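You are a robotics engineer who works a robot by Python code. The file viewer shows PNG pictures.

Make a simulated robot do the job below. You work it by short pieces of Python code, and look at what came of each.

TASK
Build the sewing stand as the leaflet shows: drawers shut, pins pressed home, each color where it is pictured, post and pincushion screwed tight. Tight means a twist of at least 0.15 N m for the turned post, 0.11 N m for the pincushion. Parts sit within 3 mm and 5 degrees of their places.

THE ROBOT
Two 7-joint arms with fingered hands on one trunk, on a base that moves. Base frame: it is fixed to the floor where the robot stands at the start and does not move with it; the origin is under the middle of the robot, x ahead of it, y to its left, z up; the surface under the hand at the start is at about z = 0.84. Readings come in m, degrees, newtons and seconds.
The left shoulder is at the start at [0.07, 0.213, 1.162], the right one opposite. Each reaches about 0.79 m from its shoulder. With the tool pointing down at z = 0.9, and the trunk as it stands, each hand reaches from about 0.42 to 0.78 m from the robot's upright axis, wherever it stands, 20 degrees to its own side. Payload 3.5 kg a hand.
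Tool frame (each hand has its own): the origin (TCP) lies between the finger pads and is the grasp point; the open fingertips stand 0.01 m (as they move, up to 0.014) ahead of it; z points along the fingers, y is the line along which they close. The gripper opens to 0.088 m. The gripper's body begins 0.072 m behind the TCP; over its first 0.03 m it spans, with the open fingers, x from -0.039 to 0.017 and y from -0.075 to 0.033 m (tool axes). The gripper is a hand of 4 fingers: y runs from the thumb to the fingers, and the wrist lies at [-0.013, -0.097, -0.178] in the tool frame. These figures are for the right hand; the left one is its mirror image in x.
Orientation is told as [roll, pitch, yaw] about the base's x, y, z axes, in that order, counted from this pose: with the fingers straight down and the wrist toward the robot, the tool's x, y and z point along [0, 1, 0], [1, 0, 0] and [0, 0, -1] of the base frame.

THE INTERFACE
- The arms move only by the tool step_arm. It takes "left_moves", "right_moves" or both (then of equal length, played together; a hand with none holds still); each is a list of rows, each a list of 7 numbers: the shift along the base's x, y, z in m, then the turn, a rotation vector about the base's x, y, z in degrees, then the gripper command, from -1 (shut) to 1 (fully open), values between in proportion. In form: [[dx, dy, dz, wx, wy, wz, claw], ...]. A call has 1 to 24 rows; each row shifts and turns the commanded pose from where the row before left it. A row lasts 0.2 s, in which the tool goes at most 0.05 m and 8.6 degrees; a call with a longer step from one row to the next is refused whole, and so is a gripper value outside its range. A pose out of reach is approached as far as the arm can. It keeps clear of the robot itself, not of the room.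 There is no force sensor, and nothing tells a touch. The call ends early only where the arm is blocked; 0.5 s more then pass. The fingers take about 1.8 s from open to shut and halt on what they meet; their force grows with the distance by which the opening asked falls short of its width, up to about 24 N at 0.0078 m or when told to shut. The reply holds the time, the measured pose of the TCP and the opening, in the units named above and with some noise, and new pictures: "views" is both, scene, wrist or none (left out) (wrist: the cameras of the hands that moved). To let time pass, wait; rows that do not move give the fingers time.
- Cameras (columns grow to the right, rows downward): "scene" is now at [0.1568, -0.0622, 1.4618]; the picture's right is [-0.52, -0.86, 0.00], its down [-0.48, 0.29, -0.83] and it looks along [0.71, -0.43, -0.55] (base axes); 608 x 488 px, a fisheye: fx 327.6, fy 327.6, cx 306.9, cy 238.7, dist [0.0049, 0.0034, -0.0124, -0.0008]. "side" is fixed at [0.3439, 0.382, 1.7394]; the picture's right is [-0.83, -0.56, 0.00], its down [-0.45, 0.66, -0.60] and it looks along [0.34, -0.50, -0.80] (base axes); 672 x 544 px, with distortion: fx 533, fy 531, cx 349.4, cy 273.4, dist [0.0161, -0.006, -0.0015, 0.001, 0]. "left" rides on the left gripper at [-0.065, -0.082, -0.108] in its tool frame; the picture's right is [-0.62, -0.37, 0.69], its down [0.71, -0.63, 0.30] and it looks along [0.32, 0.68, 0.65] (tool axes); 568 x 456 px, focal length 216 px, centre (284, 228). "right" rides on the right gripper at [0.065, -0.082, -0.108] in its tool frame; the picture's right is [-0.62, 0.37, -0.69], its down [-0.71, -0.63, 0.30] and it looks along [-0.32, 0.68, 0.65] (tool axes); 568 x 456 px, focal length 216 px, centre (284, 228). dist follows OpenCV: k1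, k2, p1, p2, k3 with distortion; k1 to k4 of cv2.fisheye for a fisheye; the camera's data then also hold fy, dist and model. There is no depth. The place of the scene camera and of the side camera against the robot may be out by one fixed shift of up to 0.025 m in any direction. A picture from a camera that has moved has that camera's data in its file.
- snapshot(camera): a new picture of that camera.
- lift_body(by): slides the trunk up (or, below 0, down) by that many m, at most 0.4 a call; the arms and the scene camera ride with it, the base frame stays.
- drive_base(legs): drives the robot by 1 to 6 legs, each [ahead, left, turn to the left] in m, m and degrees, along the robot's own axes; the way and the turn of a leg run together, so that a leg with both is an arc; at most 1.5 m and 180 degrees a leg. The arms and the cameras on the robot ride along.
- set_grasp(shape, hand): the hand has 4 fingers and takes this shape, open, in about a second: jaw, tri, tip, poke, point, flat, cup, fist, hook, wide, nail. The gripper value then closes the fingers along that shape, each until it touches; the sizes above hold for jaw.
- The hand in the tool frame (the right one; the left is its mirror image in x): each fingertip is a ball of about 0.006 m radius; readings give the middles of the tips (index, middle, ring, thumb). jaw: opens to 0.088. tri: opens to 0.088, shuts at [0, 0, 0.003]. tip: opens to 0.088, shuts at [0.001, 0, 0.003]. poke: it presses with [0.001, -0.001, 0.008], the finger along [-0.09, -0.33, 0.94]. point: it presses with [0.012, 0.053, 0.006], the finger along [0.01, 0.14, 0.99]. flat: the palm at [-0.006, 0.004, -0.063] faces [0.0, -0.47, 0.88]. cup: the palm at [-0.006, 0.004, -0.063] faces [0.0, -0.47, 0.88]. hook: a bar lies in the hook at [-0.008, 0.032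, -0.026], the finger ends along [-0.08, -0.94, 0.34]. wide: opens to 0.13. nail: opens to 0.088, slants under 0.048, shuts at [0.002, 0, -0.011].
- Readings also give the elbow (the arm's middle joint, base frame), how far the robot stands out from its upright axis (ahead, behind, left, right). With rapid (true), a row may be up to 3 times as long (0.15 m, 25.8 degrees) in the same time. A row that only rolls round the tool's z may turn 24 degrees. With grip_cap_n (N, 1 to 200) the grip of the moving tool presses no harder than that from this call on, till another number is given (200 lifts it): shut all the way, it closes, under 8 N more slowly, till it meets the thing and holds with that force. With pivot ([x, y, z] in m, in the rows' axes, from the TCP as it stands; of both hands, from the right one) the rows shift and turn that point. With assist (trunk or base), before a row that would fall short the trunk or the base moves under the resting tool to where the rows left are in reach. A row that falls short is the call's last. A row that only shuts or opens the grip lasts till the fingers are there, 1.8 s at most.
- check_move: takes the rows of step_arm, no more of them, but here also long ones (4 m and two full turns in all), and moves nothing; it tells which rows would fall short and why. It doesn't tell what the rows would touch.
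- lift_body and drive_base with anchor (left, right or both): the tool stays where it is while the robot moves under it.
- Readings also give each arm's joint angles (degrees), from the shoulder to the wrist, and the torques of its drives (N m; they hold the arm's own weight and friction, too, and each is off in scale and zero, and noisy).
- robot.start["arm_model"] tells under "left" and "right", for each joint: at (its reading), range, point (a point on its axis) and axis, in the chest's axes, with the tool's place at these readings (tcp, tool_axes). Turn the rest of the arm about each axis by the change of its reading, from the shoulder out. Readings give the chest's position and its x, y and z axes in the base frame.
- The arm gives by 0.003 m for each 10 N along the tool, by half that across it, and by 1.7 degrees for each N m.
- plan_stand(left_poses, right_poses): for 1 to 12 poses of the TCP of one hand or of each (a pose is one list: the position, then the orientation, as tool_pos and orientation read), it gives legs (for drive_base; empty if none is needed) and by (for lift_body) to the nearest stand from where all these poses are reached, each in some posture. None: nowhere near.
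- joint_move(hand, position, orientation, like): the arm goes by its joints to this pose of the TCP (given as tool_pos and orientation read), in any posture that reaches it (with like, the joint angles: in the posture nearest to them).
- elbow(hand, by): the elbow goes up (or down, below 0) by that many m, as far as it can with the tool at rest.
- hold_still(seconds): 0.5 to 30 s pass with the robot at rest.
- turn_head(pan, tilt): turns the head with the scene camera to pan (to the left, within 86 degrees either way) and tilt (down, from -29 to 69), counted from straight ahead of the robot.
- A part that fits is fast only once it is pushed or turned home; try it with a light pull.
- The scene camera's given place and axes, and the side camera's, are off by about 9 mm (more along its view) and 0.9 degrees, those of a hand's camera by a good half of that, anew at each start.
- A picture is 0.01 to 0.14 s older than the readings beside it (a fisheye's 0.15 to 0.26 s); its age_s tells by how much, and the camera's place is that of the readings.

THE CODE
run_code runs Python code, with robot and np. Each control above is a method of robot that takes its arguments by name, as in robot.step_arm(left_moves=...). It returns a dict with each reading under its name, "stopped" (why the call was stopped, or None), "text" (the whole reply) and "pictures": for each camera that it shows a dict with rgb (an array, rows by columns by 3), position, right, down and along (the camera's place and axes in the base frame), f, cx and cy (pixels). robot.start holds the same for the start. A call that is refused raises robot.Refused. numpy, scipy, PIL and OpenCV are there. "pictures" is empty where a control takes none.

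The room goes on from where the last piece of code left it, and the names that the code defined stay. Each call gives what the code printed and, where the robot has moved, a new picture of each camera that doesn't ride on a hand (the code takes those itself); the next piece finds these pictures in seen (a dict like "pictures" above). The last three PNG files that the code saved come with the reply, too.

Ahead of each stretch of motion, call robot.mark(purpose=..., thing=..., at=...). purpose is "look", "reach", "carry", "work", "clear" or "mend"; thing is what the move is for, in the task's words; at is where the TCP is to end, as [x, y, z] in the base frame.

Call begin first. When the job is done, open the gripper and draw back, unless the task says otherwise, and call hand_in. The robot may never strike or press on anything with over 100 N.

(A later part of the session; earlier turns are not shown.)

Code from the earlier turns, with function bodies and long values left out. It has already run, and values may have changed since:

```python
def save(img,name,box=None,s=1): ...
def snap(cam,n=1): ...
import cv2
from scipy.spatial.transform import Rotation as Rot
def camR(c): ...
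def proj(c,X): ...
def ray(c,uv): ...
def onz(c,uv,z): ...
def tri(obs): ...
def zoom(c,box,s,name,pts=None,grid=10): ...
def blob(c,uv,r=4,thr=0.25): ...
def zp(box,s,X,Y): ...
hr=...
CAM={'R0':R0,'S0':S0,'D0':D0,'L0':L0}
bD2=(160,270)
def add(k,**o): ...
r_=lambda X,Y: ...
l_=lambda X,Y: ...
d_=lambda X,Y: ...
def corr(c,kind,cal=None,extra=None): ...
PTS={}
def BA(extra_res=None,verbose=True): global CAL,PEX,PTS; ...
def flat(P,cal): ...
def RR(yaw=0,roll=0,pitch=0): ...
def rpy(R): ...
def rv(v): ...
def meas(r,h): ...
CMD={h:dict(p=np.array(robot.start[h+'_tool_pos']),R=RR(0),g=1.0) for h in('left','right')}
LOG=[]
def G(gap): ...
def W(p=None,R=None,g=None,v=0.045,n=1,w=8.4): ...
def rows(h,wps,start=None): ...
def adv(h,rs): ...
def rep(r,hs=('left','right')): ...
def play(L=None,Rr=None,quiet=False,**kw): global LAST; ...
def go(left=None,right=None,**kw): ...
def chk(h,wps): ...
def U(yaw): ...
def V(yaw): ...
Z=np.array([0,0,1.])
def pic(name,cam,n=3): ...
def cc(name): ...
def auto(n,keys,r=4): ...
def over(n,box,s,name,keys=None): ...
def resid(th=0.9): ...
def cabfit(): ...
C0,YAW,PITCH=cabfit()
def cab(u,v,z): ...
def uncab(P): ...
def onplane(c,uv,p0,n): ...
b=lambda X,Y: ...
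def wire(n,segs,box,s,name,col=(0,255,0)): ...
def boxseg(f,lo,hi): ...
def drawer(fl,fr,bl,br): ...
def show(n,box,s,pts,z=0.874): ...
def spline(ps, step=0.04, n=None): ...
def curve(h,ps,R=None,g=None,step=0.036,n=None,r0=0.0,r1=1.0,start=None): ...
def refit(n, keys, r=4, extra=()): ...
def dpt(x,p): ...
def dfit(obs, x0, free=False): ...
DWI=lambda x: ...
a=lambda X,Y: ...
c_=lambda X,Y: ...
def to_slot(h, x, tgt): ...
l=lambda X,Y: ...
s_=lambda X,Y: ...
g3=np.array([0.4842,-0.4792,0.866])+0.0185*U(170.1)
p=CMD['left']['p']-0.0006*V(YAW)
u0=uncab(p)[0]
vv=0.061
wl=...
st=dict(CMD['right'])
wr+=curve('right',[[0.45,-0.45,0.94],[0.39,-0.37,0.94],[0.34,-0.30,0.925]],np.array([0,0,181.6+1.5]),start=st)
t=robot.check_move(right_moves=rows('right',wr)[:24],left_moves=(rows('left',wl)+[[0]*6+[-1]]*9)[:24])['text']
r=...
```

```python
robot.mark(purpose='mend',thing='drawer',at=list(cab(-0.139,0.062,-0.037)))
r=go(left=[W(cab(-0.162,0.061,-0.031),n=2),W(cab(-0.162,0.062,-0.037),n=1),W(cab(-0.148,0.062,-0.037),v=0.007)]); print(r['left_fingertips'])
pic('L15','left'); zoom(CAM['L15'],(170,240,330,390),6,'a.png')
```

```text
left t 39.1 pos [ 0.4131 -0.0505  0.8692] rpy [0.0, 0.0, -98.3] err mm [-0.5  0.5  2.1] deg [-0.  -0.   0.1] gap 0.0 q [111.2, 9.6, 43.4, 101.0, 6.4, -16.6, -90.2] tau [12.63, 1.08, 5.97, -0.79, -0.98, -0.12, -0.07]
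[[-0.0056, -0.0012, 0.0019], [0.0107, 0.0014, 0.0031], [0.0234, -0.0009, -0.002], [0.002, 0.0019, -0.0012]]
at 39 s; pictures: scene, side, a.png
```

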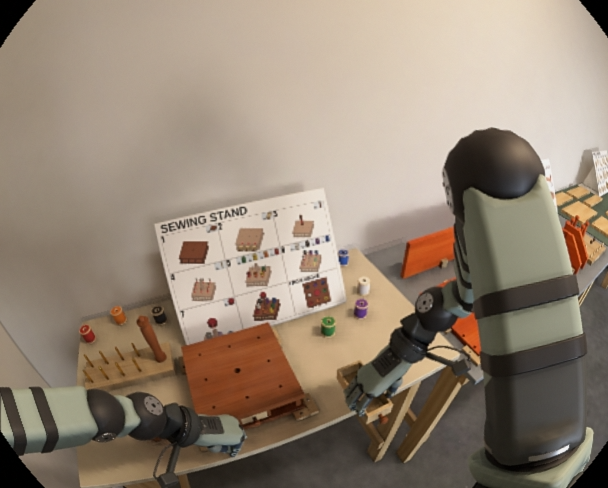

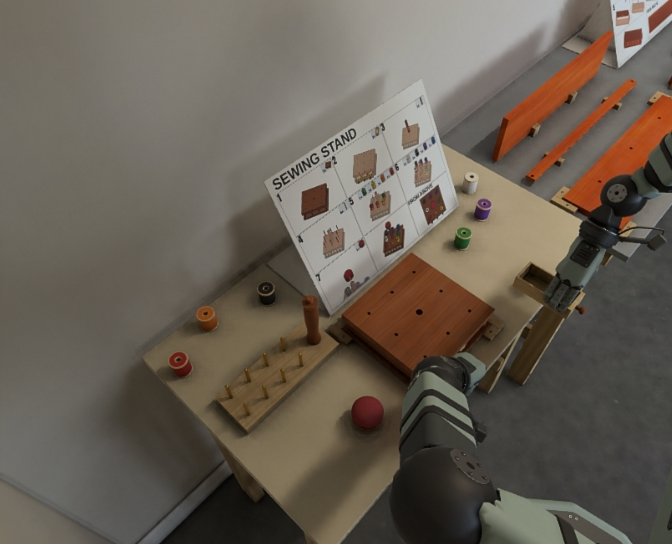

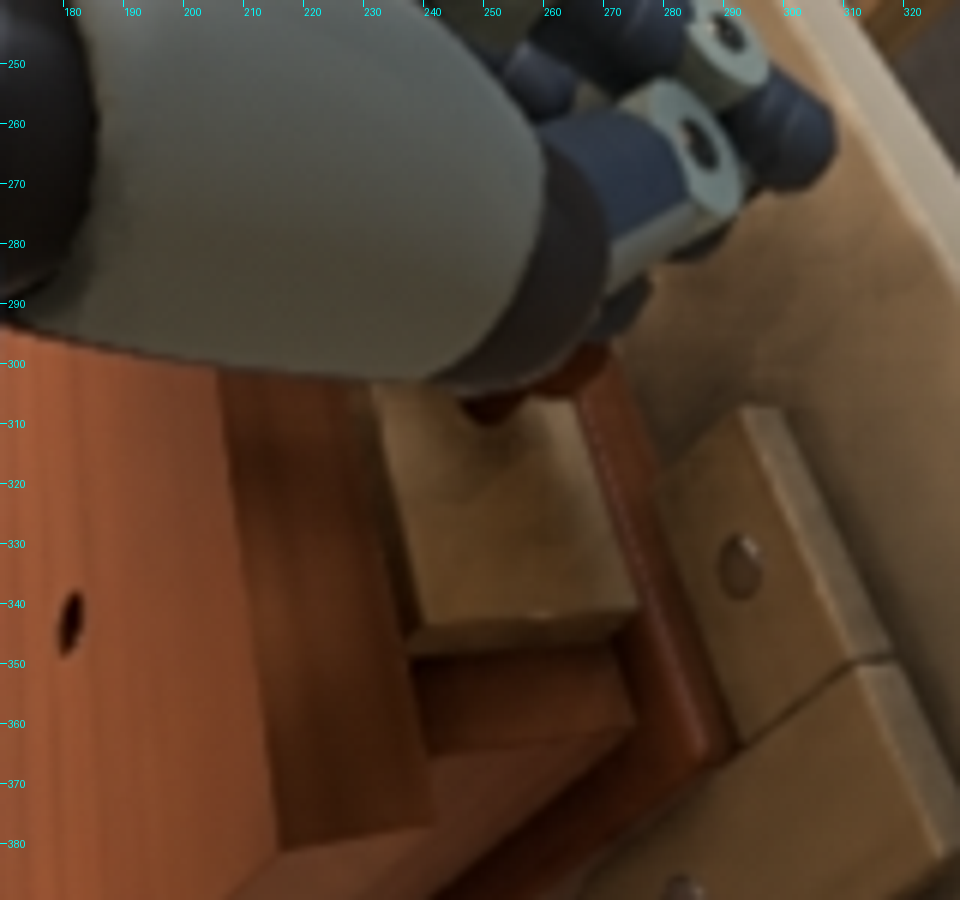

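```python
r=go(left=[W(cab(-0.1405,0.062,-0.037),v=0.003)]); print(r['left_fingertips'])
pic('L16','left'); zoom(CAM['L16'],(170,240,330,390),6,'a.png')
a=lambda X,Y: zp((200,190),4.5,X,Y)
ob=[('R14','FLt',a(378,154)),('R14','FRt',a(218,402)),('R14','FRb',a(91,428)),('R14','BRt',a(680,877)),('R14','BRb',a(528,848))]
xr=dfit(ob,[-.09,-.19,0,0,0,0])
```

```text
left t 39.9 pos [ 0.4204 -0.0529  0.8671] rpy [0.0, 0.0, -98.4] err mm [-0.6 -0.8 -0. ] deg [-0. -0.  0.] gap 0.0 q [110.8, 9.0, 43.4, 99.0, 6.3, -18.0, -90.2] tau [13.56, 1.99, 5.65, -1.49, -0.9, 0.15, -0.15]
[[-0.0056, -0.0012, 0.0019], [0.0107, 0.0014, 0.0031], [0.0217, -0.0019, -0.0018], [0.002, 0.0019, -0.0012]]
drawer rear-bottom uvz [-0.0936 -0.1956 -0.0019] rpy [ 0.2171  1.2787 -0.0044] dims [0.05   0.1135 0.03  ] res [ 0.1  0.1 -0.  -0.3 -0.1  0.3  0.1  0.1 -0.1 -0.3  0.   0.  -0. ]
at 40 s; pictures: scene, side, a.png
```

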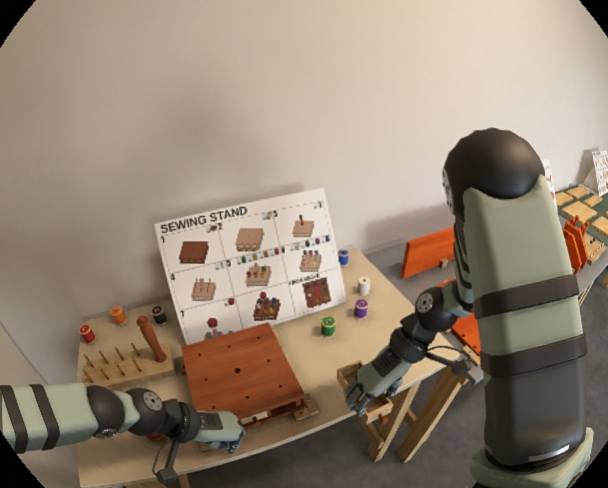

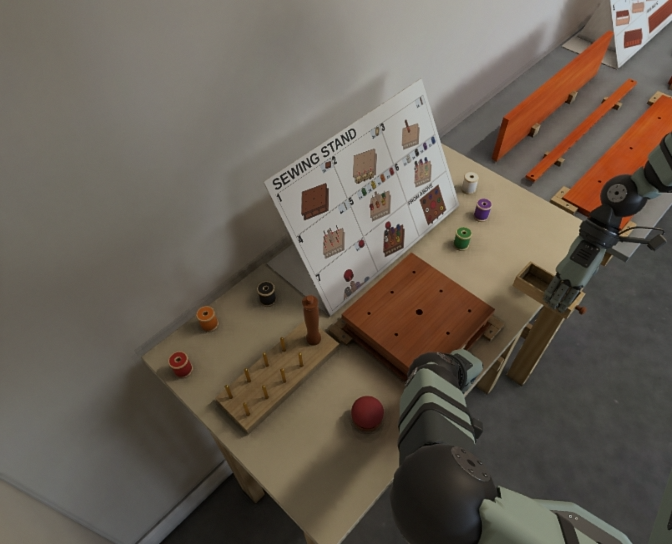

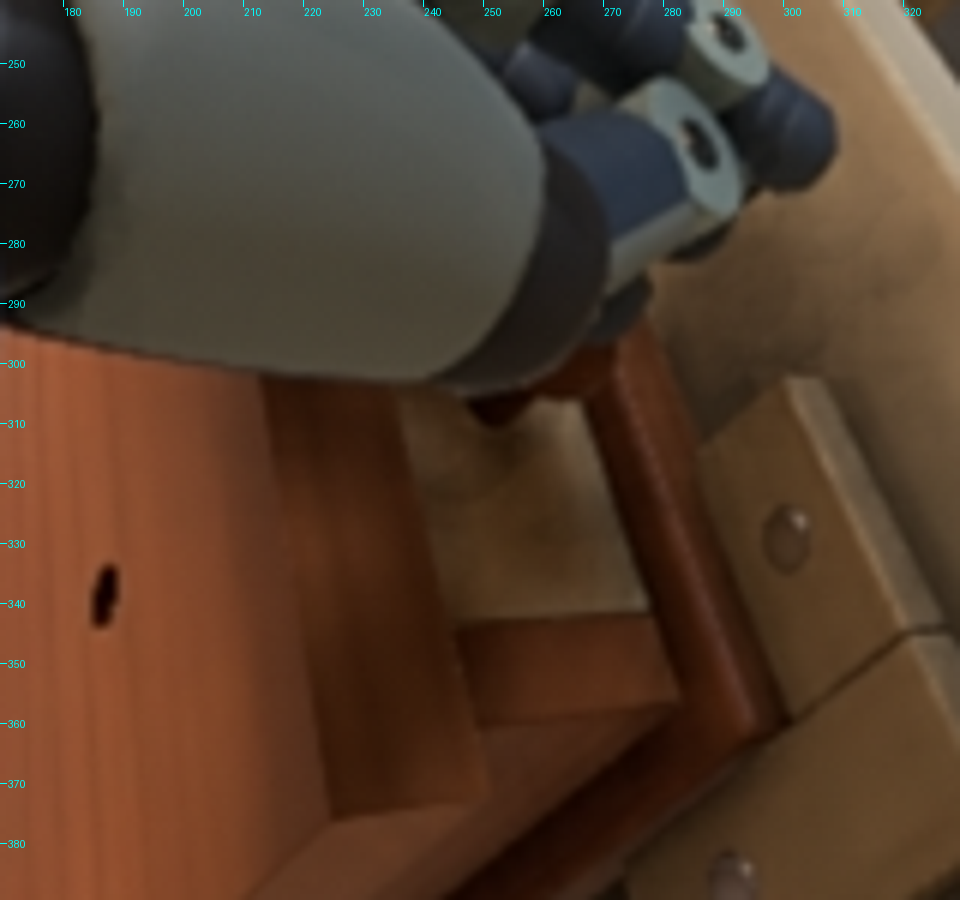

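```python
for nm,o in dict(TL=[('D0',(264.5,181)),('S0',(155,223)),('R0',(271,11))],TR=[('D0',(422.5,79)),('S0',(324,188))],BR=[('D0',(458,205)),('S0',(345,301)),('R0',(265,282))],BL=[('D0',(330,315.5)),('L0',(453,142.5))]).items():
    X,e=tri([(cc(n),uv) for n,uv in o]); print(nm,X,uncab(X),e)
zoom(CAM['R3'],(420,175,510,225),12,'a.png'); zoom(CAM['L0'],(380,110,440,185),12,'b.png'); zoom(CAM['R0'],(90,0,150,100),10,'c.png')
```

```text
TL [ 0.8501 -0.0867  1.1092] [0.289  0.0905 0.2051] [array([0.1, 0.1]), array([-0.3,  0.2]), array([0.4, 0.1])]
TR [ 0.778  -0.4963  1.1091] [ 0.2776 -0.3252  0.205 ] [array([-0. ,  0.1]), array([ 0. , -0.1])]
BR [ 0.6351 -0.4684  0.8526] [ 0.1321 -0.3186 -0.0515] [array([-0.1,  0.3]), array([ 0. , -0.6]), array([-0.4,  0.3])]
BL [ 0.703  -0.0599  0.8501] [ 0.1396  0.0955 -0.054 ] [array([-0. ,  0.2]), array([ 0. , -0.2])]
at 40 s; pictures: a.png, b.png, c.png
```

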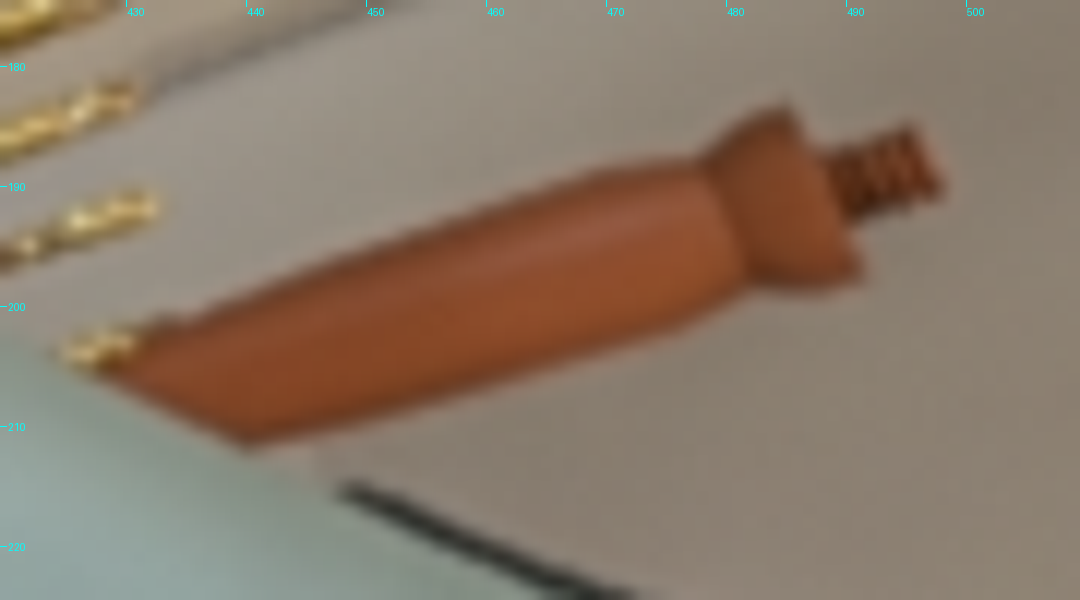

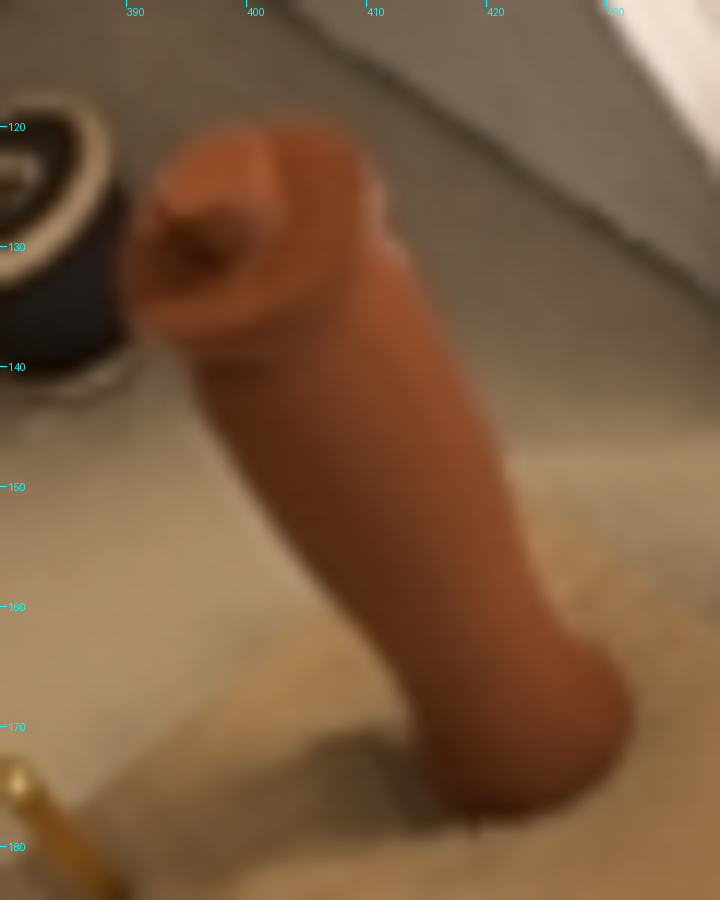

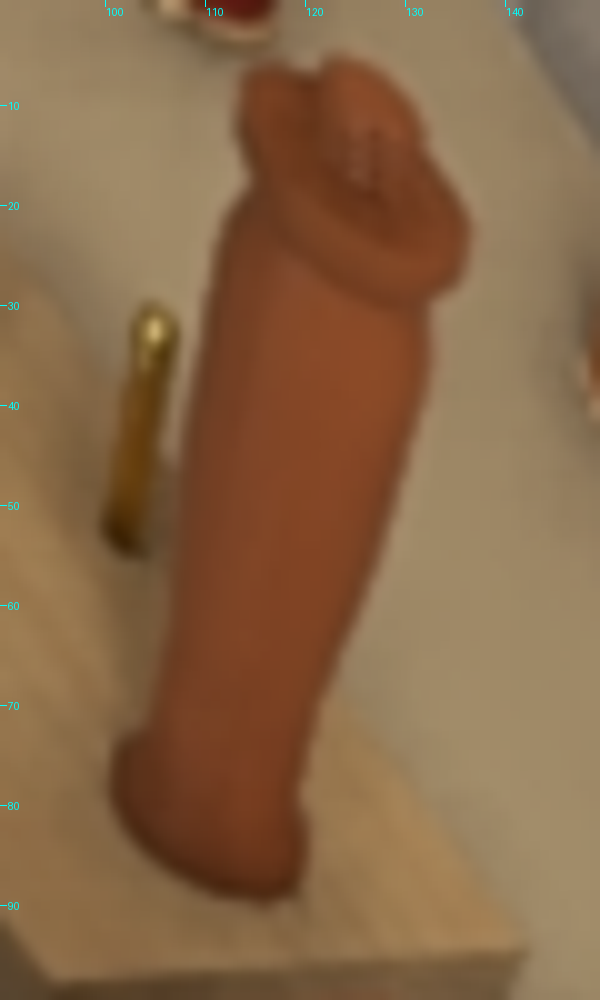

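```python
def axpt(c,uv,xy):
    # nearest approach of a pixel's ray to a vertical axis: height and signed distance
    d=ray(c,uv); o=c['position']; k=((np.array(xy[:2])-o[:2])@d[:2])/(d[:2]@d[:2]); X=o+k*d; e=X[:2]-xy[:2]
    return round(X[2],4),round(float(np.linalg.norm(e)*np.sign(d[0]*e[1]-d[1]*e[0])),4)
X,e=tri([(cc('L0'),zp((380,110),12,215,175)),(cc('R0'),zp((90,0),10,372,108)),(cc('R3'),zp((420,175),12,930,160)),(cc('D0'),zp(bD2,7,1048,202))]); print(X,e)
Xb=onz(cc('L0'),zp((380,110),12,528,722),0.868); Xb2=onz(cc('R0'),zp((90,0),10,210,815),0.868); print(Xb,Xb2)
for p,q in [((912,122),(946,196)),((790,100),(867,278)),((700,158),(752,289)),((600,172),(680,328)),((400,235),(450,397)),((200,312),(255,450))]:
    print(axpt(cc('R3'),zp((420,175),12,*p),X),axpt(cc('R3'),zp((420,175),12,*q),X))
POST=X.copy()
```

```text
[0.6926 0.0067 1.0004] [array([0.1, 0.4]), array([-0.1, -1.1]), array([-0.2,  0.5]), array([0.4, 0. ])]
[0.6938 0.0051 0.868 ] [0.6944 0.008  0.868 ]
(np.float64(1.0008), 0.0062) (np.float64(1.0008), -0.0044)
(np.float64(0.9908), 0.0142) (np.float64(0.9906), -0.0118)
(np.float64(0.9801), 0.0105) (np.float64(0.9795), -0.0088)
(np.float64(0.9698), 0.0131) (np.float64(0.971), -0.0111)
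(np.float64(0.9466), 0.0136) (np.float64(0.9446), -0.0111)
(np.float64(0.9206), 0.0122) (np.float64(0.9203), -0.0103)
at 40 s; pictures: none, as the robot has not moved
```

```python
POST=np.array([0.6935,0.0064,0.0])
pr,Rr_=to_slot('right',xr,(-0.106,-0.0579,-0.0472)); print(uncab(pr),rpy(Rr_))
YP=20
wl=curve('left',[cab(-0.152,0.065,-0.02),cab(-0.13,0.09,0.05),[0.58,0.0,1.03],POST+[0,0,1.025]],np.array([0,0,YP+98.4]),r0=0.15)
wl[3]['g']=1
wr=[W(n=3)]+curve('right',[cab(-0.21,-0.15,0.005),pr+[-0.006,-0.03,0.008],pr],Rr_)
print(len(wl),len(wr))
rl=rows('left',wl); rr=rows('right',wr); rr+= [[0]*6+[-1]]*(len(rl)-len(rr))
t=robot.check_move(left_moves=rl,right_moves=rr)['text']; print(t)
# would the whole screwing stroke be in reach from here?
Cc=C0+[0,0,0.1]
chk('left',[W(cab(-0.13,0.09,0.05)),W(POST+[0,0,1.025],RR(YP)),W(POST+[0,0,0.963]),W(POST+[0,0,1.03]),W(Cc+0.02*Z),W(Cc)]+[W(Cc,RR(y)) for y in (-40,-100,-140,-170,-190,-210,-230)])
chk('left',[W(cab(-0.13,0.09,0.05)),W(POST+[0,0,1.025],RR(YP)),W(Cc)]+[W(Cc,RR(y)) for y in (30,45,60,75,90,105)])
```

```text
[-0.1973 -0.0573 -0.0265] [-1.2724  0.2514 83.1402]
17 7
every row is in reach
left fingertips at the last pose, as now bent (base frame): [[0.693, 0.001, 1.024], [0.691, 0.017, 1.023], [0.684, 0.026, 1.028], [0.694, 0.009, 1.027]]
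right fingertips at the last pose, as now bent (base frame): [[0.342, -0.133, 0.875], [0.357, -0.135, 0.875], [0.371, -0.136, 0.877], [0.341, -0.19, 0.875]]
left hand would fall short: row 5, 6, 7, 9, 10, 11, 12, 13 (row 5: joint 2, 3 at its end (1 is at the shoulder); short by 0.073 m and 0.0 degrees; no clear posture reaches the last pose from here; it does with the base 0.0 m ahead and -0.3 to the left; with assist the robot looks for a place from which the rows are in reach)
left fingertips at the last pose, as now bent (base frame): [[0.556, -0.132, 1.003], [0.541, -0.14, 1.002], [0.535, -0.15, 1.007], [0.548, -0.134, 1.006]]
left hand would fall short: row 3, 4, 5, 6, 7, 8, 9 (row 3: joint 2, 3 at its end (1 is at the shoulder); short by 0.065 m and 0.0 degrees; no clear posture reaches the last pose from here; it does with the base 0.0 m ahead and -0.2 to the left; with assist the robot looks for a place from which the rows are in reach)
left fingertips at the last pose, as now bent (base frame): [[0.556, -0.135, 1.003], [0.539, -0.135, 1.002], [0.53, -0.142, 1.007], [0.548, -0.133, 1.006]]
at 40 s; pictures: scene, side
```

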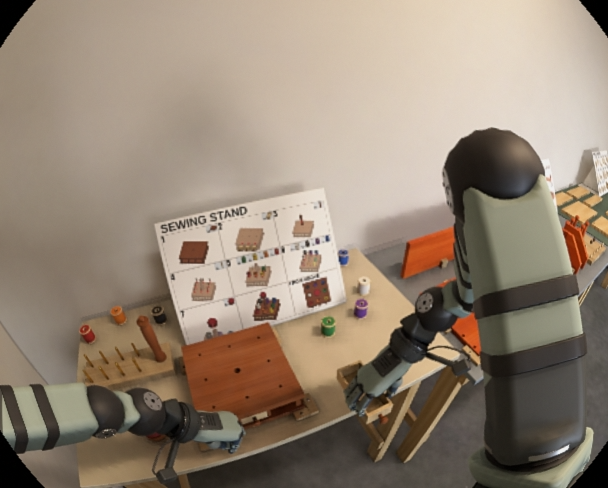

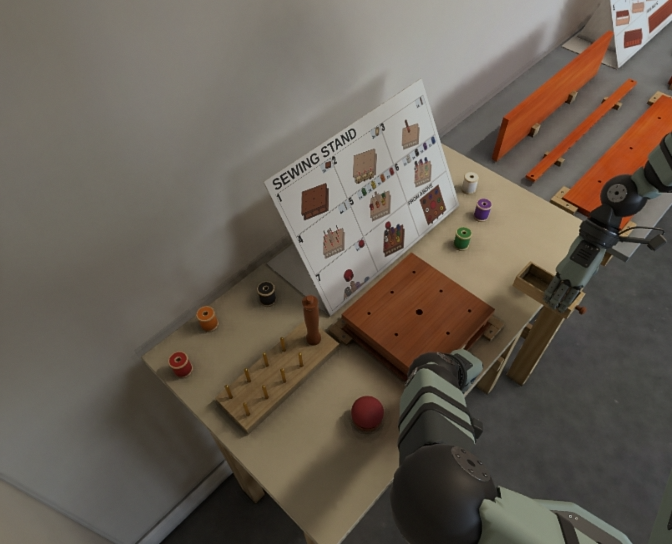

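```python
AM=robot.start['arm_model']
def rodr(a,t):
    K=np.array([[0,-a[2],a[1]],[a[2],0,-a[0]],[-a[1],a[0],0]]); return np.eye(3)+np.sin(t)*K+(1-np.cos(t))*K@K
MD={h:dict(at=np.array(AM[h]['at']),rng=np.array(AM[h]['range']),pt=np.array(AM[h]['point']),ax=np.array(AM[h]['axis'])/np.linalg.norm(AM[h]['axis'],axis=1)[:,None],tcp=np.array(AM[h]['tcp']),R=np.array(AM[h]['tool_axes']).T) for h in AM}
def fk(h,q,jac=False):
    m=MD[h]; R=np.eye(3); t=np.zeros(3); A=[];P=[]
    for i in range(7):
        a=R@m['ax'][i]; p=R@m['pt'][i]+t; A.append(a); P.append(p)
        Q=rodr(a,np.radians(q[i]-m['at'][i])); R=Q@R; t=Q@(t-p)+p
    x=R@m['tcp']+t; Rt=R@m['R']
    if jac:
        A=np.array(A);P=np.array(P); return x,Rt,np.vstack([np.cross(A,x-P).T,A.T]),P
    return x,Rt
for r,c in LOG[::3]:
    for h in('left','right'):
        x,R=fk(h,r[h+'_joint angles']); Rc=np.array(r['chest axes']).T; print(h,np.round((Rc@x+r['chest position']-r[h+'_tool_pos'])*1000,1),end='   ')
    print(r['chest position'],r['robot x, y, heading'])
def ik(h,p,R,q0,margin=4,it=60):
    m=MD[h]; lo=m['rng'][:,0]+margin; hi=m['rng'][:,1]-margin; q=np.clip(np.array(q0,float),lo,hi); mid=(lo+hi)/2
    for k in range(it):
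        x,Rt,J,P=fk(h,q,True); e=np.r_[p-x,0.25*Rot.from_matrix(R@Rt.T).as_rotvec()]; J=J*np.r_[1,1,1,.25,.25,.25][:,None]
        if np.linalg.norm(e)<5e-4: return q,True
        free=np.ones(7,bool)
        for _ in range(3):
            Jf=J*free; dq=np.degrees(Jf.T@np.linalg.solve(Jf@Jf.T+2e-4*np.eye(6),e))
            bad=((q<=lo+1e-6)&(dq<0))|((q>=hi-1e-6)&(dq>0))
            if not bad.any(): break
            free&=~bad
        q=np.clip(q+dq*min(1,15/(np.abs(dq).max()+1e-9)),lo,hi)
    return q,False
def inchest(st,p,R):
    Rb=Rot.from_euler('z',st[2],degrees=True).as_matrix(); return Rb.T@(np.array(p)-[st[0]+0.003,st[1],1.161+st[3]]),Rb.T@R
def yawrange(h,st,p,step=10):
    y0=-70 if h=='left' else 70; q0=LOG[0][0][h+'_joint angles']; res=[]
    q,ok=ik(h,*inchest(st,p,RR(y0)),q0)
    if not ok: 
        y0=0; q,ok=ik(h,*inchest(st,p,RR(y0)),q0)
        if not ok: return None
    for s in(-1,1):
        y=y0; qq=q
        while abs(y-y0)<300:
            q2,ok=ik(h,*inchest(st,p,RR(y+s*step)),qq,it=25)
            if not ok: break
            y+=s*step; qq=q2
        res.append(y)
    return res
for st in [(0,0,0,0),(0,0,0,0.1),(0,0,0,-0.1),(0,-0.1,0,0),(0,-0.2,0,0),(0,-0.2,0,0.1),(0,0,-15,0),(0,0,-25,0),(0.05,-0.15,-8,0),(0.05,-0.15,-8,0.1),(0.05,-0.05,-20,0.1)]:
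    print(st,'post',yawrange('left',st,Cc),yawrange('right',st,Cc),'cush',yawrange('left',st,C0+0.145*Z),yawrange('right',st,C0+0.145*Z),'rack',yawrange('left',st,[.742,.182,.9]),yawrange('left',st,[.724,.057,.9]),'BR',yawrange('left',st,cab(.066,-.066,.035)),'FR',yawrange('left',st,cab(-.066,-.066,.035)))
```

```text
left [-2.9 -0.1  0.7]   right [-3.2  0.6  0.7]   [0.0036, 0.001, 1.1614] [0.0039, -0.0004, -0.3]
left [-0.9  0.4  2.1]   right [-2.3 -2.   1.7]   [0.0048, -0.0006, 1.1621] [0.0039, -0.0004, -0.3]
left [-3.7  0.2  1. ]   right [-1.8  0.3  1.3]   [0.0048, 0.0009, 1.1611] [0.0039, -0.0004, -0.3]
left [-3.2  0.3  1.7]   right [-3.4 -1.1  1.1]   [0.0048, 0.0007, 1.1611] [0.0039, -0.0004, -0.3]
left [-3.1  0.4  1.7]   right [-3.1 -0.   1.3]   [0.0031, -0.0002, 1.1634] [0.0039, -0.0004, -0.3]
left [0.4 0.1 1.2]   right [-1.1  0.7  0.7]   [0.0047, -0.0026, 1.1607] [0.0039, -0.0004, -0.3]
(0, 0, 0, 0) post [-110, -10] [-80, 160] cush [-100, -10] [-70, 150] rack [-20, 30] [-30, 20] BR None FR [-110, -20]
(0, 0, 0, 0.1) post [-100, 10] [-80, 250] cush [-110, 0] [-80, 250] rack None None BR None FR [-100, 0]
(0, 0, 0, -0.1) post [-100, -10] [-70, 140] cush [-90, -20] [-60, 130] rack [-20, 30] [-30, 10] BR None FR [-110, -20]
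(0, -0.1, 0, 0) post [-130, 30] [-50, 150] cush [-130, 30] [-50, 140] rack [0, 30] [-30, 40] BR [-80, 10] FR [-160, 10]
(0, -0.2, 0, 0) post [-150, 60] [-20, 120] cush [-150, 60] [-20, 120] rack None [-30, 50] BR [-100, 30] FR [-210, 50]
(0, -0.2, 0, 0.1) post [-150, 60] [-20, 120] cush [-160, 60] [-20, 120] rack None [0, 20] BR [-90, 60] FR [-200, 40]
(0, 0, -15, 0) post [-150, 20] [-50, 110] cush [-140, 20] [-40, 110] rack [-50, 70] [-70, 60] BR [-90, 20] FR [-170, 10]
(0, 0, -25, 0) post [-180, 50] [-30, 90] cush [-170, 40] [-20, 80] rack [-70, 90] [-90, 80] BR [-110, 20] FR [-230, 30]
(0.05, -0.15, -8, 0) post [-240, 70] [-20, 140] cush [-250, 60] [-20, 140] rack [-50, 90] [-80, 90] BR [-140, 40] FR [-200, 40]
(0.05, -0.15, -8, 0.1) post [-240, 70] [-20, 140] cush [-240, 70] [-20, 140] rack [-30, 70] [-70, 50] BR [-130, 30] FR [-190, 30]
(0.05, -0.05, -20, 0.1) post [-250, 60] [-30, 120] cush [-250, 60] [-30, 130] rack [-70, 100] [-90, 90] BR [-130, 30] FR [-230, 20]
at 40 s; pictures: none, as the robot has not moved
```

```python
import time
HO={k:(i*PITCH,j*PITCH) for k,(i,j) in dict(FL=(-1,1),FM=(-1,0),FR=(-1,-1),ML=(0,1),MR=(0,-1),BL=(1,1),BM=(1,0),BR=(1,-1)).items()}
def table(st):
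    print('stand',st)
    print('  L post',yawrange('left',st,Cc),'cush',yawrange('left',st,C0+0.145*Z),'postpick',yawrange('left',st,POST+[0,0,.99]),'rack',[yawrange('left',st,PTS[k]) for k in('tb0','tb3','tf0','tf3')])
    print('  L holes',{k:yawrange('left',st,cab(*HO[k],.06)) for k in HO})
    print('  L spools',{k:yawrange('left',st,PTS[k]) for k in('red','orange','black','cush')})
    print('  R holes',{k:yawrange('right',st,cab(*HO[k],.07)) for k in('FR','MR','ML','BM','BR')})
    print('  R spools',{k:yawrange('right',st,PTS[k]) for k in('yellow','green','purple','white','blue')})
t0=time.time()
for st in [(0.06,-0.12,-8,0),(0.10,-0.11,-8,0),(0.10,-0.11,-8,0.08),(0.07,-0.08,-12,0)]: table(st)
print(time.time()-t0)
```

```text
stand (0.06, -0.12, -8, 0)
  L post [-240, 60] cush [-240, 50] postpick [-110, 80] rack [[-60, 100], [-90, 100], [-90, 120], [-120, 130]]
  L holes {'FL': [-210, 190], 'FM': [-210, 70], 'FR': [-220, 30], 'ML': [-230, 90], 'MR': [-200, 30], 'BL': [-170, 70], 'BM': [-160, 50], 'BR': [-140, 30]}
  L spools {'red': None, 'orange': None, 'black': [-10, 0], 'cush': [-200, 220]}
  R holes {'FR': [-60, 210], 'MR': [-60, 200], 'ML': [-10, 130], 'BM': [-30, 120], 'BR': [-50, 130]}
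  R spools {'yellow': [20, 180], 'green': [-110, 230], 'purple': [-170, 120], 'white': [-110, 60], 'blue': None}
stand (0.1, -0.11, -8, 0)
  L post [-240, 60] cush [-240, 50] postpick [-150, 80] rack [[-90, 120], [-120, 130], [-120, 160], [-240, 200]]
  L holes {'FL': [-200, -60], 'FM': [-210, 60], 'FR': [-200, 20], 'ML': [-210, 100], 'MR': [-210, 20], 'BL': [-240, 70], 'BM': [-220, 50], 'BR': [-170, 20]}
  L spools {'red': [-10, 40], 'orange': None, 'black': [-50, 40], 'cush': [-200, 210]}
  R holes {'FR': [-70, 190], 'MR': [-70, 210], 'ML': [-10, 150], 'BM': [-40, 150], 'BR': [-60, 190]}
  R spools {'yellow': [50, 170], 'green': [-230, 210], 'purple': [-230, 220], 'white': [-130, 80], 'blue': None}
stand (0.1, -0.11, -8, 0.08)
  L post [-220, 50] cush [-230, 50] postpick [-150, 90] rack [[-80, 110], [-110, 110], [-100, 140], [-150, 160]]
  L holes {'FL': [-200, 180], 'FM': [-200, 50], 'FR': [-190, 10], 'ML': [-200, 110], 'MR': [-200, 20], 'BL': [-240, 70], 'BM': [-210, 50], 'BR': [-160, 20]}
  L spools {'red': None, 'orange': None, 'black': [-30, 30], 'cush': [-200, 210]}
  R holes {'FR': [-50, 180], 'MR': [-60, 210], 'ML': [-10, 140], 'BM': [-40, 140], 'BR': [-60, 190]}
  R spools {'yellow': [10, 170], 'green': [-230, 210], 'purple': [-200, 220], 'white': [-120, 60], 'blue': None}
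stand (0.07, -0.08, -12, 0)
  L post [-240, 50] cush [-240, 50] postpick [-130, 80] rack [[-80, 110], [-110, 110], [-110, 140], [-150, 150]]
  L holes {'FL': [-210, 180], 'FM': [-210, 60], 'FR': [-220, 20], 'ML': [-230, 80], 'MR': [-200, 20], 'BL': [-260, 70], 'BM': [-170, 40], 'BR': [-150, 20]}
  L spools {'red': None, 'orange': None, 'black': [-30, 20], 'cush': [-200, 210]}
  R holes {'FR': [-70, 200], 'MR': [-60, 200], 'ML': [-20, 140], 'BM': [-30, 120], 'BR': [-50, 130]}
  R spools {'yellow': [10, 180], 'green': [-110, 150], 'purple': [-150, 100], 'white': [-100, 40], 'blue': None}
10.641250133514404
at 40 s; pictures: none, as the robot has not moved
```

```python
wl=curve('left',[cab(-0.152,0.066,-0.02),cab(-0.14,0.12,0.05),[0.53,0.13,1.03],[0.60,0.21,1.045]],np.array([0,0,48+98.4]),r0=0.12)
wl[3]['g']=1
wr=[W(n=4)]+curve('right',[cab(-0.21,-0.15,0.005),pr+[-0.006,-0.03,0.008],pr],Rr_,step=0.03)
rl=rows('left',wl); rr=rows('right',wr); rr+= [[0]*6+[-1]]*(len(rl)-len(rr)); print(len(rl))
t=robot.check_move(left_moves=rl,right_moves=rr)['text']; print(t)
if 'every row' in t:
    robot.mark(purpose='carry',thing='drawer',at=list(pr))
    r=go(left=wl,right=wr)
    pic('R17','right'); pic('S17','scene'); pic('L17','left')
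    zoom(CAM['R17'],(290,300,430,440),7,'a.png'); zoom(CAM['S17'],(230,380,340,470),10,'b.png')
    ob=[(n.replace('14','17'),k,uv) for n,k,uv in ob]; xr=dfit(ob,[-.106,-.058,-.047,0,0,0])
```

```text
20
every row is in reach
left fingertips at the last pose, as now bent (base frame): [[0.602, 0.205, 1.044], [0.592, 0.219, 1.043], [0.582, 0.223, 1.048], [0.599, 0.213, 1.047]]
right fingertips at the last pose, as now bent (base frame): [[0.342, -0.133, 0.875], [0.357, -0.135, 0.875], [0.371, -0.136, 0.877], [0.341, -0.19, 0.875]]
left t 45.1 pos [0.6016 0.211  1.047 ] rpy [0.1, 0.3, 47.7] err mm [1.6 1.  2. ] deg [-0.2  0.3 -0.3] gap 0.08 q [131.9, 6.4, 36.7, 79.0, 67.4, -15.1, 18.5] tau [14.18, 1.53, 3.61, -2.88, 0.24, 0.35, -0.04]
right t 45.1 pos [ 0.3449 -0.1599  0.8754] rpy [-1.1, 0.0, 82.9] err mm [-2.5  1.9 -2.2] deg [ 0.3  0.1 -0.2] gap 0.0398 q [129.4, 2.5, -21.1, 131.0, -51.4, -4.0, -97.7] tau [11.03, -0.79, -0.49, 0.04, -1.17, -0.22, 0.03]
drawer rear-bottom uvz [-0.1053 -0.0556 -0.0492] rpy [-0.0512 -0.0651  0.0124] dims [0.05   0.1135 0.03  ] res [ 0.1  0.1 -0.  -0.3 -0.1  0.3  0.1  0.1 -0.1 -0.3  0.   0.  -0.1]
at 50 s; pictures: scene, side, a.png, b.png
```

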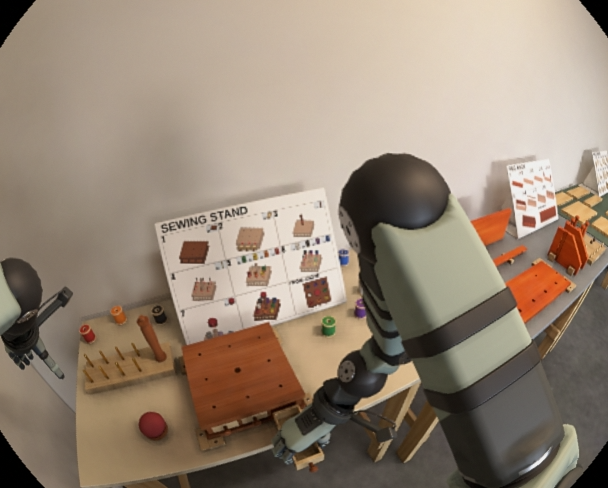

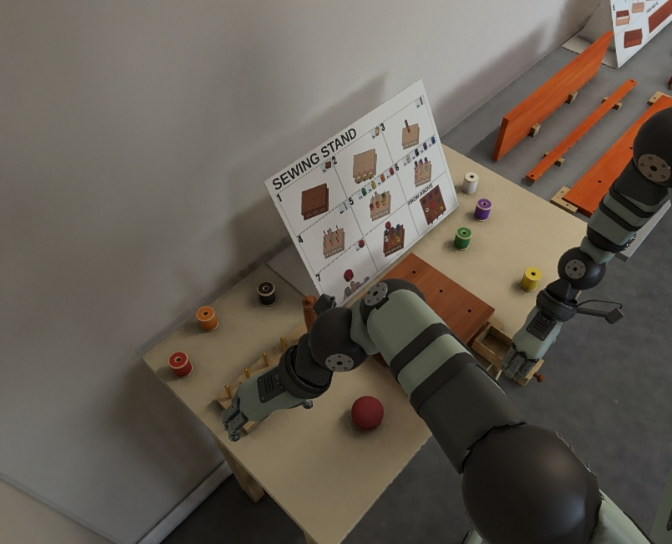

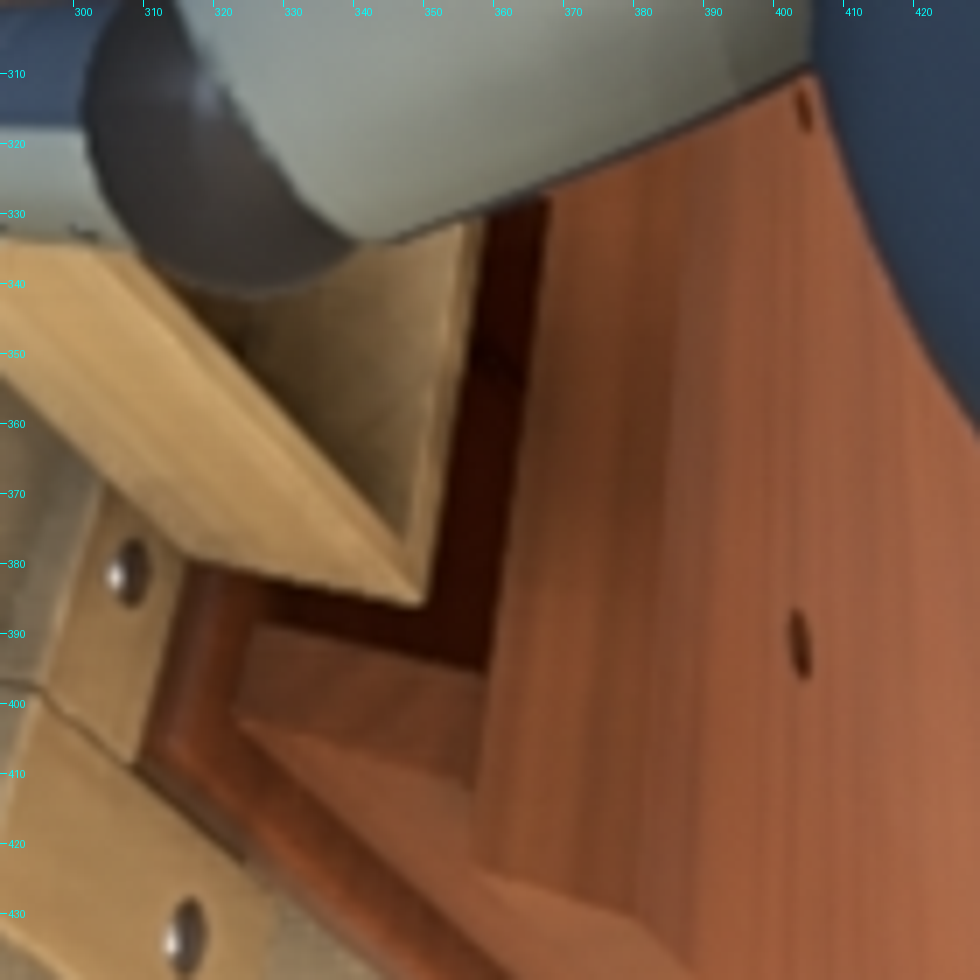

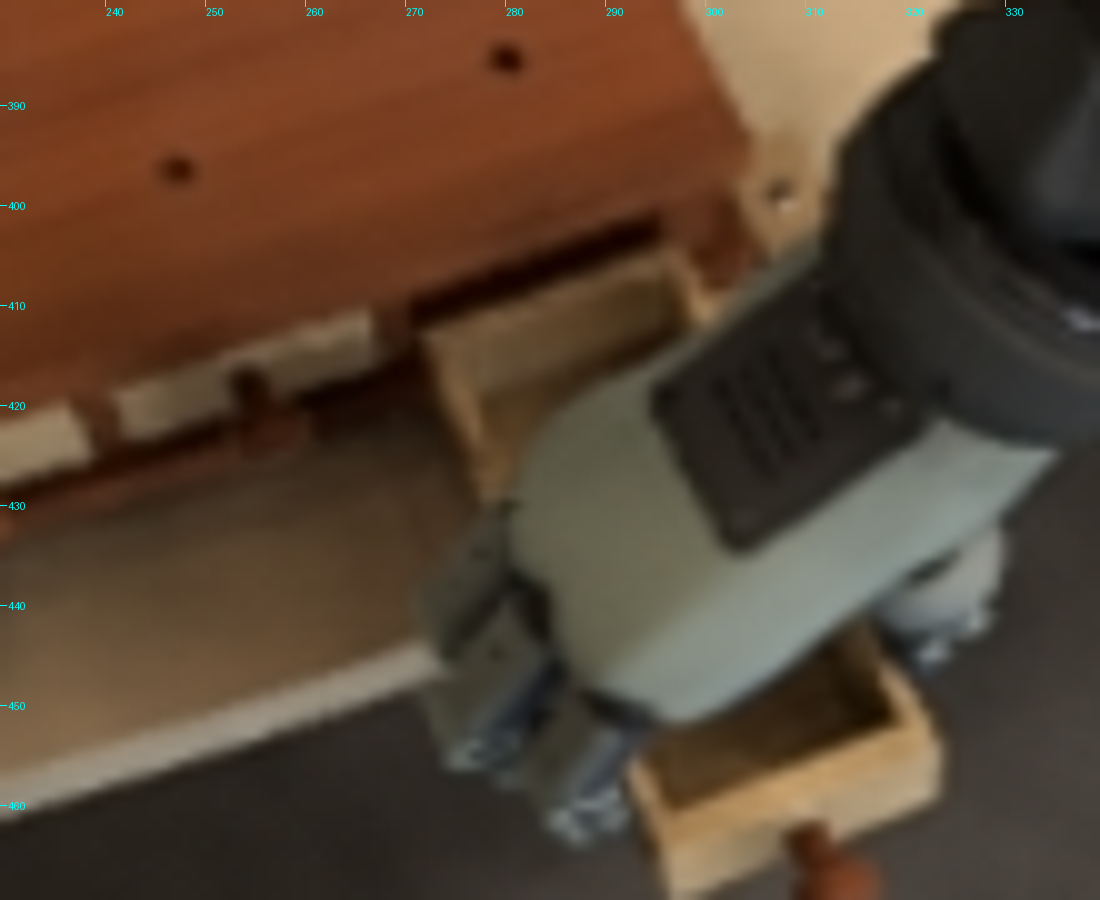

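```python
c_=lambda X,Y: zp((290,300),7,X,Y)
ob=ob[:3]+[('R17','BRt',c_(425,605)),('R17','BRb',c_(185,553))]; xr=dfit(ob,[-.106,-.058,-.047,0,0,0])
for pt in [(487,672),(252,621),(477,790),(235,715)]: print(uncab(onplane(cc('R17'),c_(*pt),cab(-.094,0,0),U(YAW))))
for pt in [(490,670),(551,200)]: print('ceil',uncab(onplane(cc('R17'),c_(*pt),cab(-.098,0,0),U(YAW))))
u=proj(cc('R17'),PTS['FR'])[0]; print(u,blob(cc('R17'),u,6))
refit('S17',hr,3); s_=lambda X,Y: zp((230,380),10,X,Y)
for pt in [(422,332),(675,247)]: print(uncab(onz(cc('S17'),s_(*pt),C0[2]-.019)))
save(CAM['L17']['rgb'],'a.png',s=2)
```

```text
drawer rear-bottom uvz [-0.1055 -0.0564 -0.0493] rpy [ 0.0169  0.1907 -0.2922] dims [0.05   0.1135 0.03  ] res [ 0.5  0.3 -0.1 -0.2 -0.4  0.2 -0.1 -0.2  0.2  0.1 -0.   0.  -0. ]
[-0.094  -0.0823 -0.0183]
[-0.094  -0.0827 -0.0473]
[-0.094  -0.0923 -0.0178]
[-0.094  -0.0918 -0.0467]
ceil [-0.098  -0.0833 -0.0157]
ceil [-0.098  -0.0325 -0.0157]
[402.3815 394.3834] [403.8187 391.7466]
S17 pre [[0.2, 0.3], [0.1, 0.1], [-0.3, -0.0], [0.3, 0.3], [0.4, 0.1], [0.2, -0.1], [0.5, 0.1], [0.3, -0.2], [0.4, -0.1]] ex [0.0793 0.0025 0.0887] [ 0.0164 -0.0228 -0.1379]
[-0.1056 -0.032  -0.019 ]
[-0.1069 -0.0822 -0.019 ]
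at 50 s; pictures: a.png
```

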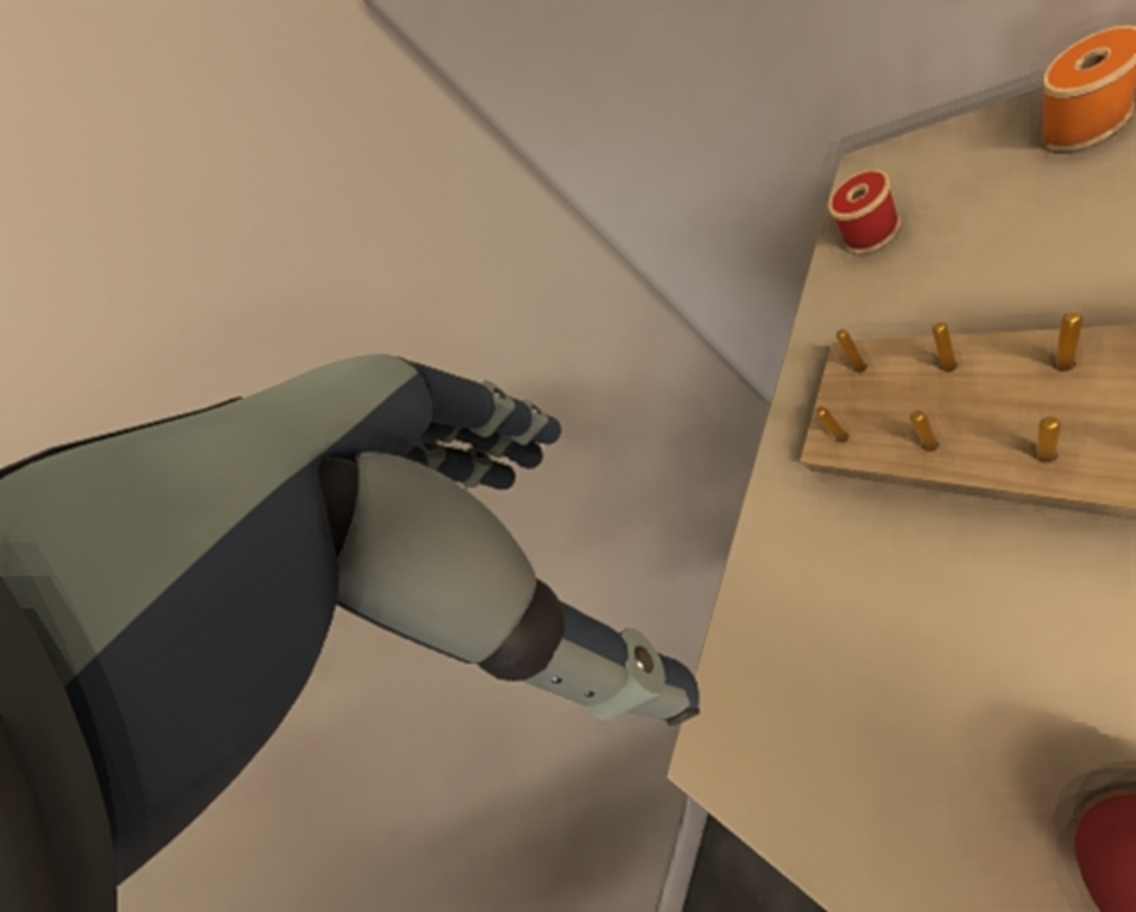

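```python
p=CMD['right']['p']+0.0022*Z-0.0003*V(YAW)
robot.mark(purpose='work',thing='drawer',at=list(p+0.052*U(YAW)))
r=go(right=[W(p+0.001*U(YAW),n=1),W(p+0.0055*U(YAW),n=1)]); print(r['left_finger_gap'],r['left_fingertips'])
pic('R18','right'); zoom(CAM['R18'],(290,300,430,440),7,'a.png')
```

```text
right t 52.4 pos [ 0.3501 -0.1603  0.88  ] rpy [-1.1, 0.0, 82.9] err mm [-2.7  2.6  0.2] deg [ 0.3  0.1 -0.2] gap 0.0394 q [130.0, 2.5, -21.2, 130.1, -51.4, -5.1, -96.6] tau [10.42, -1.2, -0.22, -0.62, -1.09, -0.12, -0.01]
0.08 [[-0.0049, 0.0496, 0.0025], [0.0094, 0.0505, 0.0045], [0.0228, 0.0503, 0.0004], [-0.0001, -0.0504, 0.0006]]
at 54 s; pictures: scene, side, a.png
```

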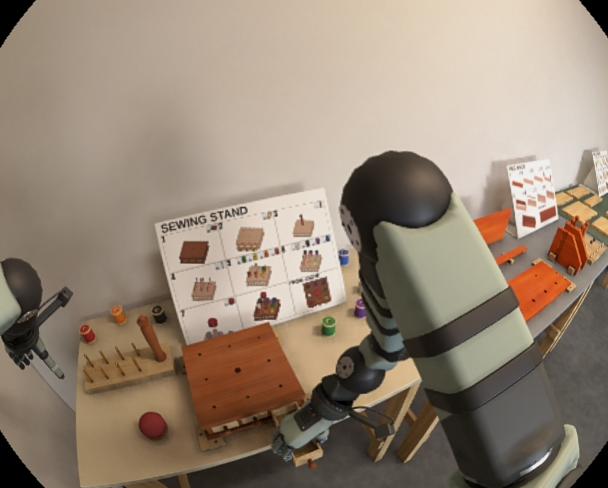

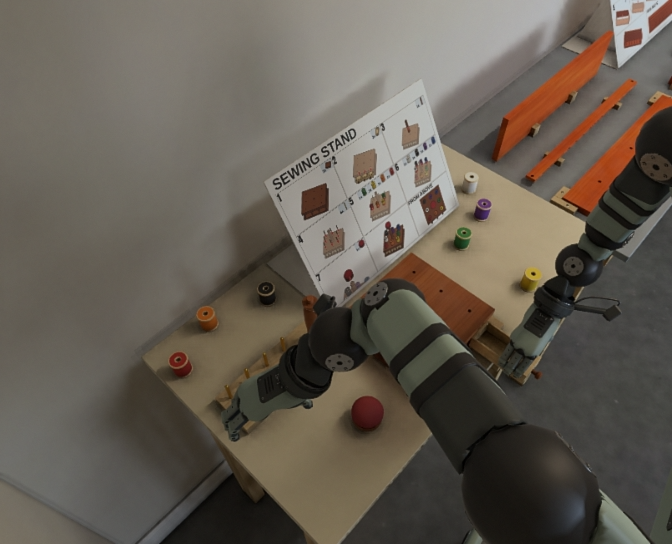

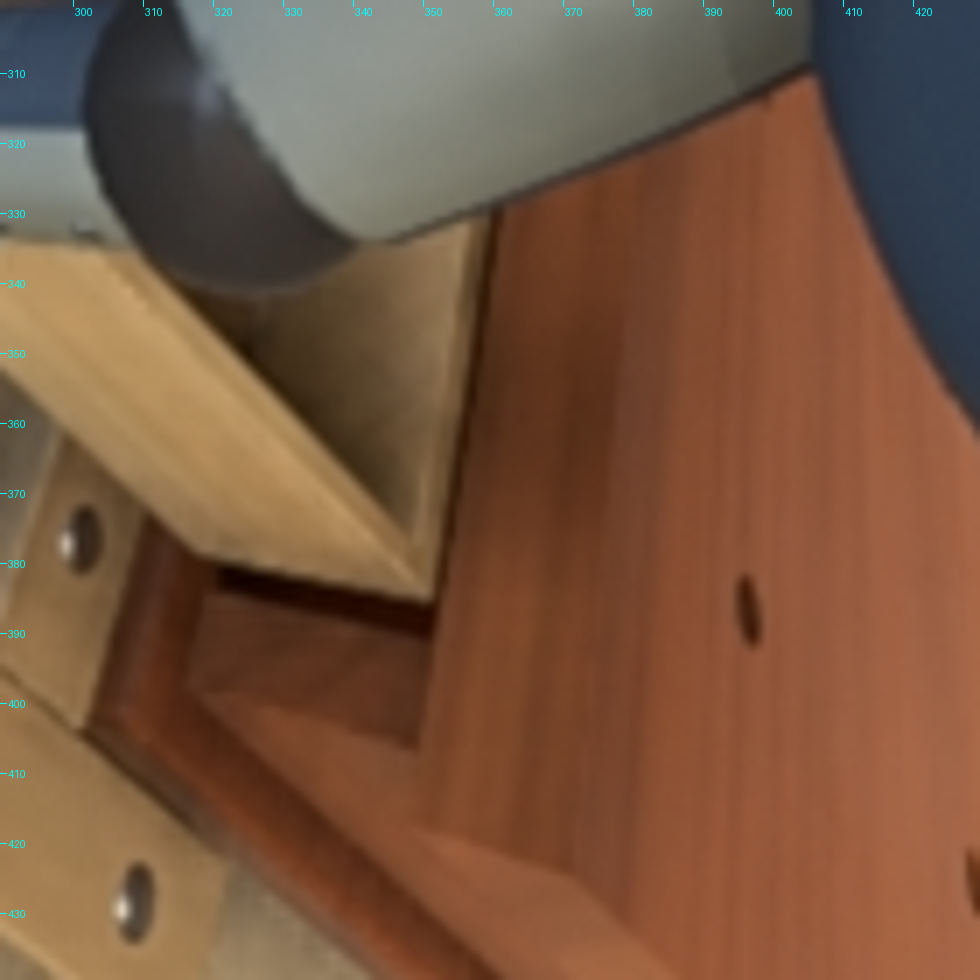

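```python
def track(ca,cb,uv,r=6):
    A=cv2.cvtColor(ca['rgb'],cv2.COLOR_RGB2GRAY); B=cv2.cvtColor(cb['rgb'],cv2.COLOR_RGB2GRAY)
    p,st,err=cv2.calcOpticalFlowPyrLK(A,B,np.float32([uv]).reshape(1,1,2),None,winSize=(2*r+1,2*r+1),maxLevel=1); return p.ravel()
ob2=[('R18',k,track(CAM['R17'],CAM['R18'],uv)) for n,k,uv in ob[:3]]+[('R18','BRt',c_(434,602)),('R18','BRb',c_(196,552))]
print([np.round(np.array(b[2])-a[2],1) for a,b in zip(ob,ob2)])
xr=dfit(ob2,[-.1,-.058,-.047,0,0,0])
for pt in [(433,640),(213,586),(418,750),(188,686)]: print(uncab(onplane(cc('R18'),c_(*pt),cab(-.094,0,0),U(YAW))))
for pt in [(435,640),(503,212)]: print('ceil',uncab(onplane(cc('R18'),c_(*pt),cab(-.098,0,0),U(YAW))))
a1=snap('left'); a2=snap('left'); print(np.abs(a1['rgb'].astype(float)-a2['rgb']).max(), a1['position'],a2['position'])
a3=snap('right'); print(a3['position'],CAM['R18']['position'],CAM['R17']['position']); zoom(a3,(200,190,430,440),4.5,'a.png')
```

```text
[array([-0.3,  0.2]), array([-0.3,  0.4]), array([0.1, 0.7]), array([ 1.3, -0.4]), array([ 1.6, -0.1])]
drawer rear-bottom uvz [-0.099 -0.058 -0.047] rpy [ 0.0076 -0.3635  0.0339] dims [0.05   0.1135 0.03  ] res [ 0.4  0.2 -0.1 -0.2 -0.3  0.1  0.  -0.2  0.1  0.  -0.   0.  -0. ]
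[-0.094  -0.0847 -0.0196]
[-0.094  -0.0842 -0.0476]
[-0.094  -0.0942 -0.0194]
[-0.094  -0.0942 -0.0476]
ceil [-0.098 -0.086 -0.017]
ceil [-0.098  -0.0401 -0.0167]
32.0 [0.5964 0.1045 1.1554] [0.5964 0.1045 1.1554]
[ 0.2757 -0.2348  0.9852] [ 0.2757 -0.2348  0.9852] [ 0.2697 -0.2318  0.9835]
at 58 s; pictures: a.png
```

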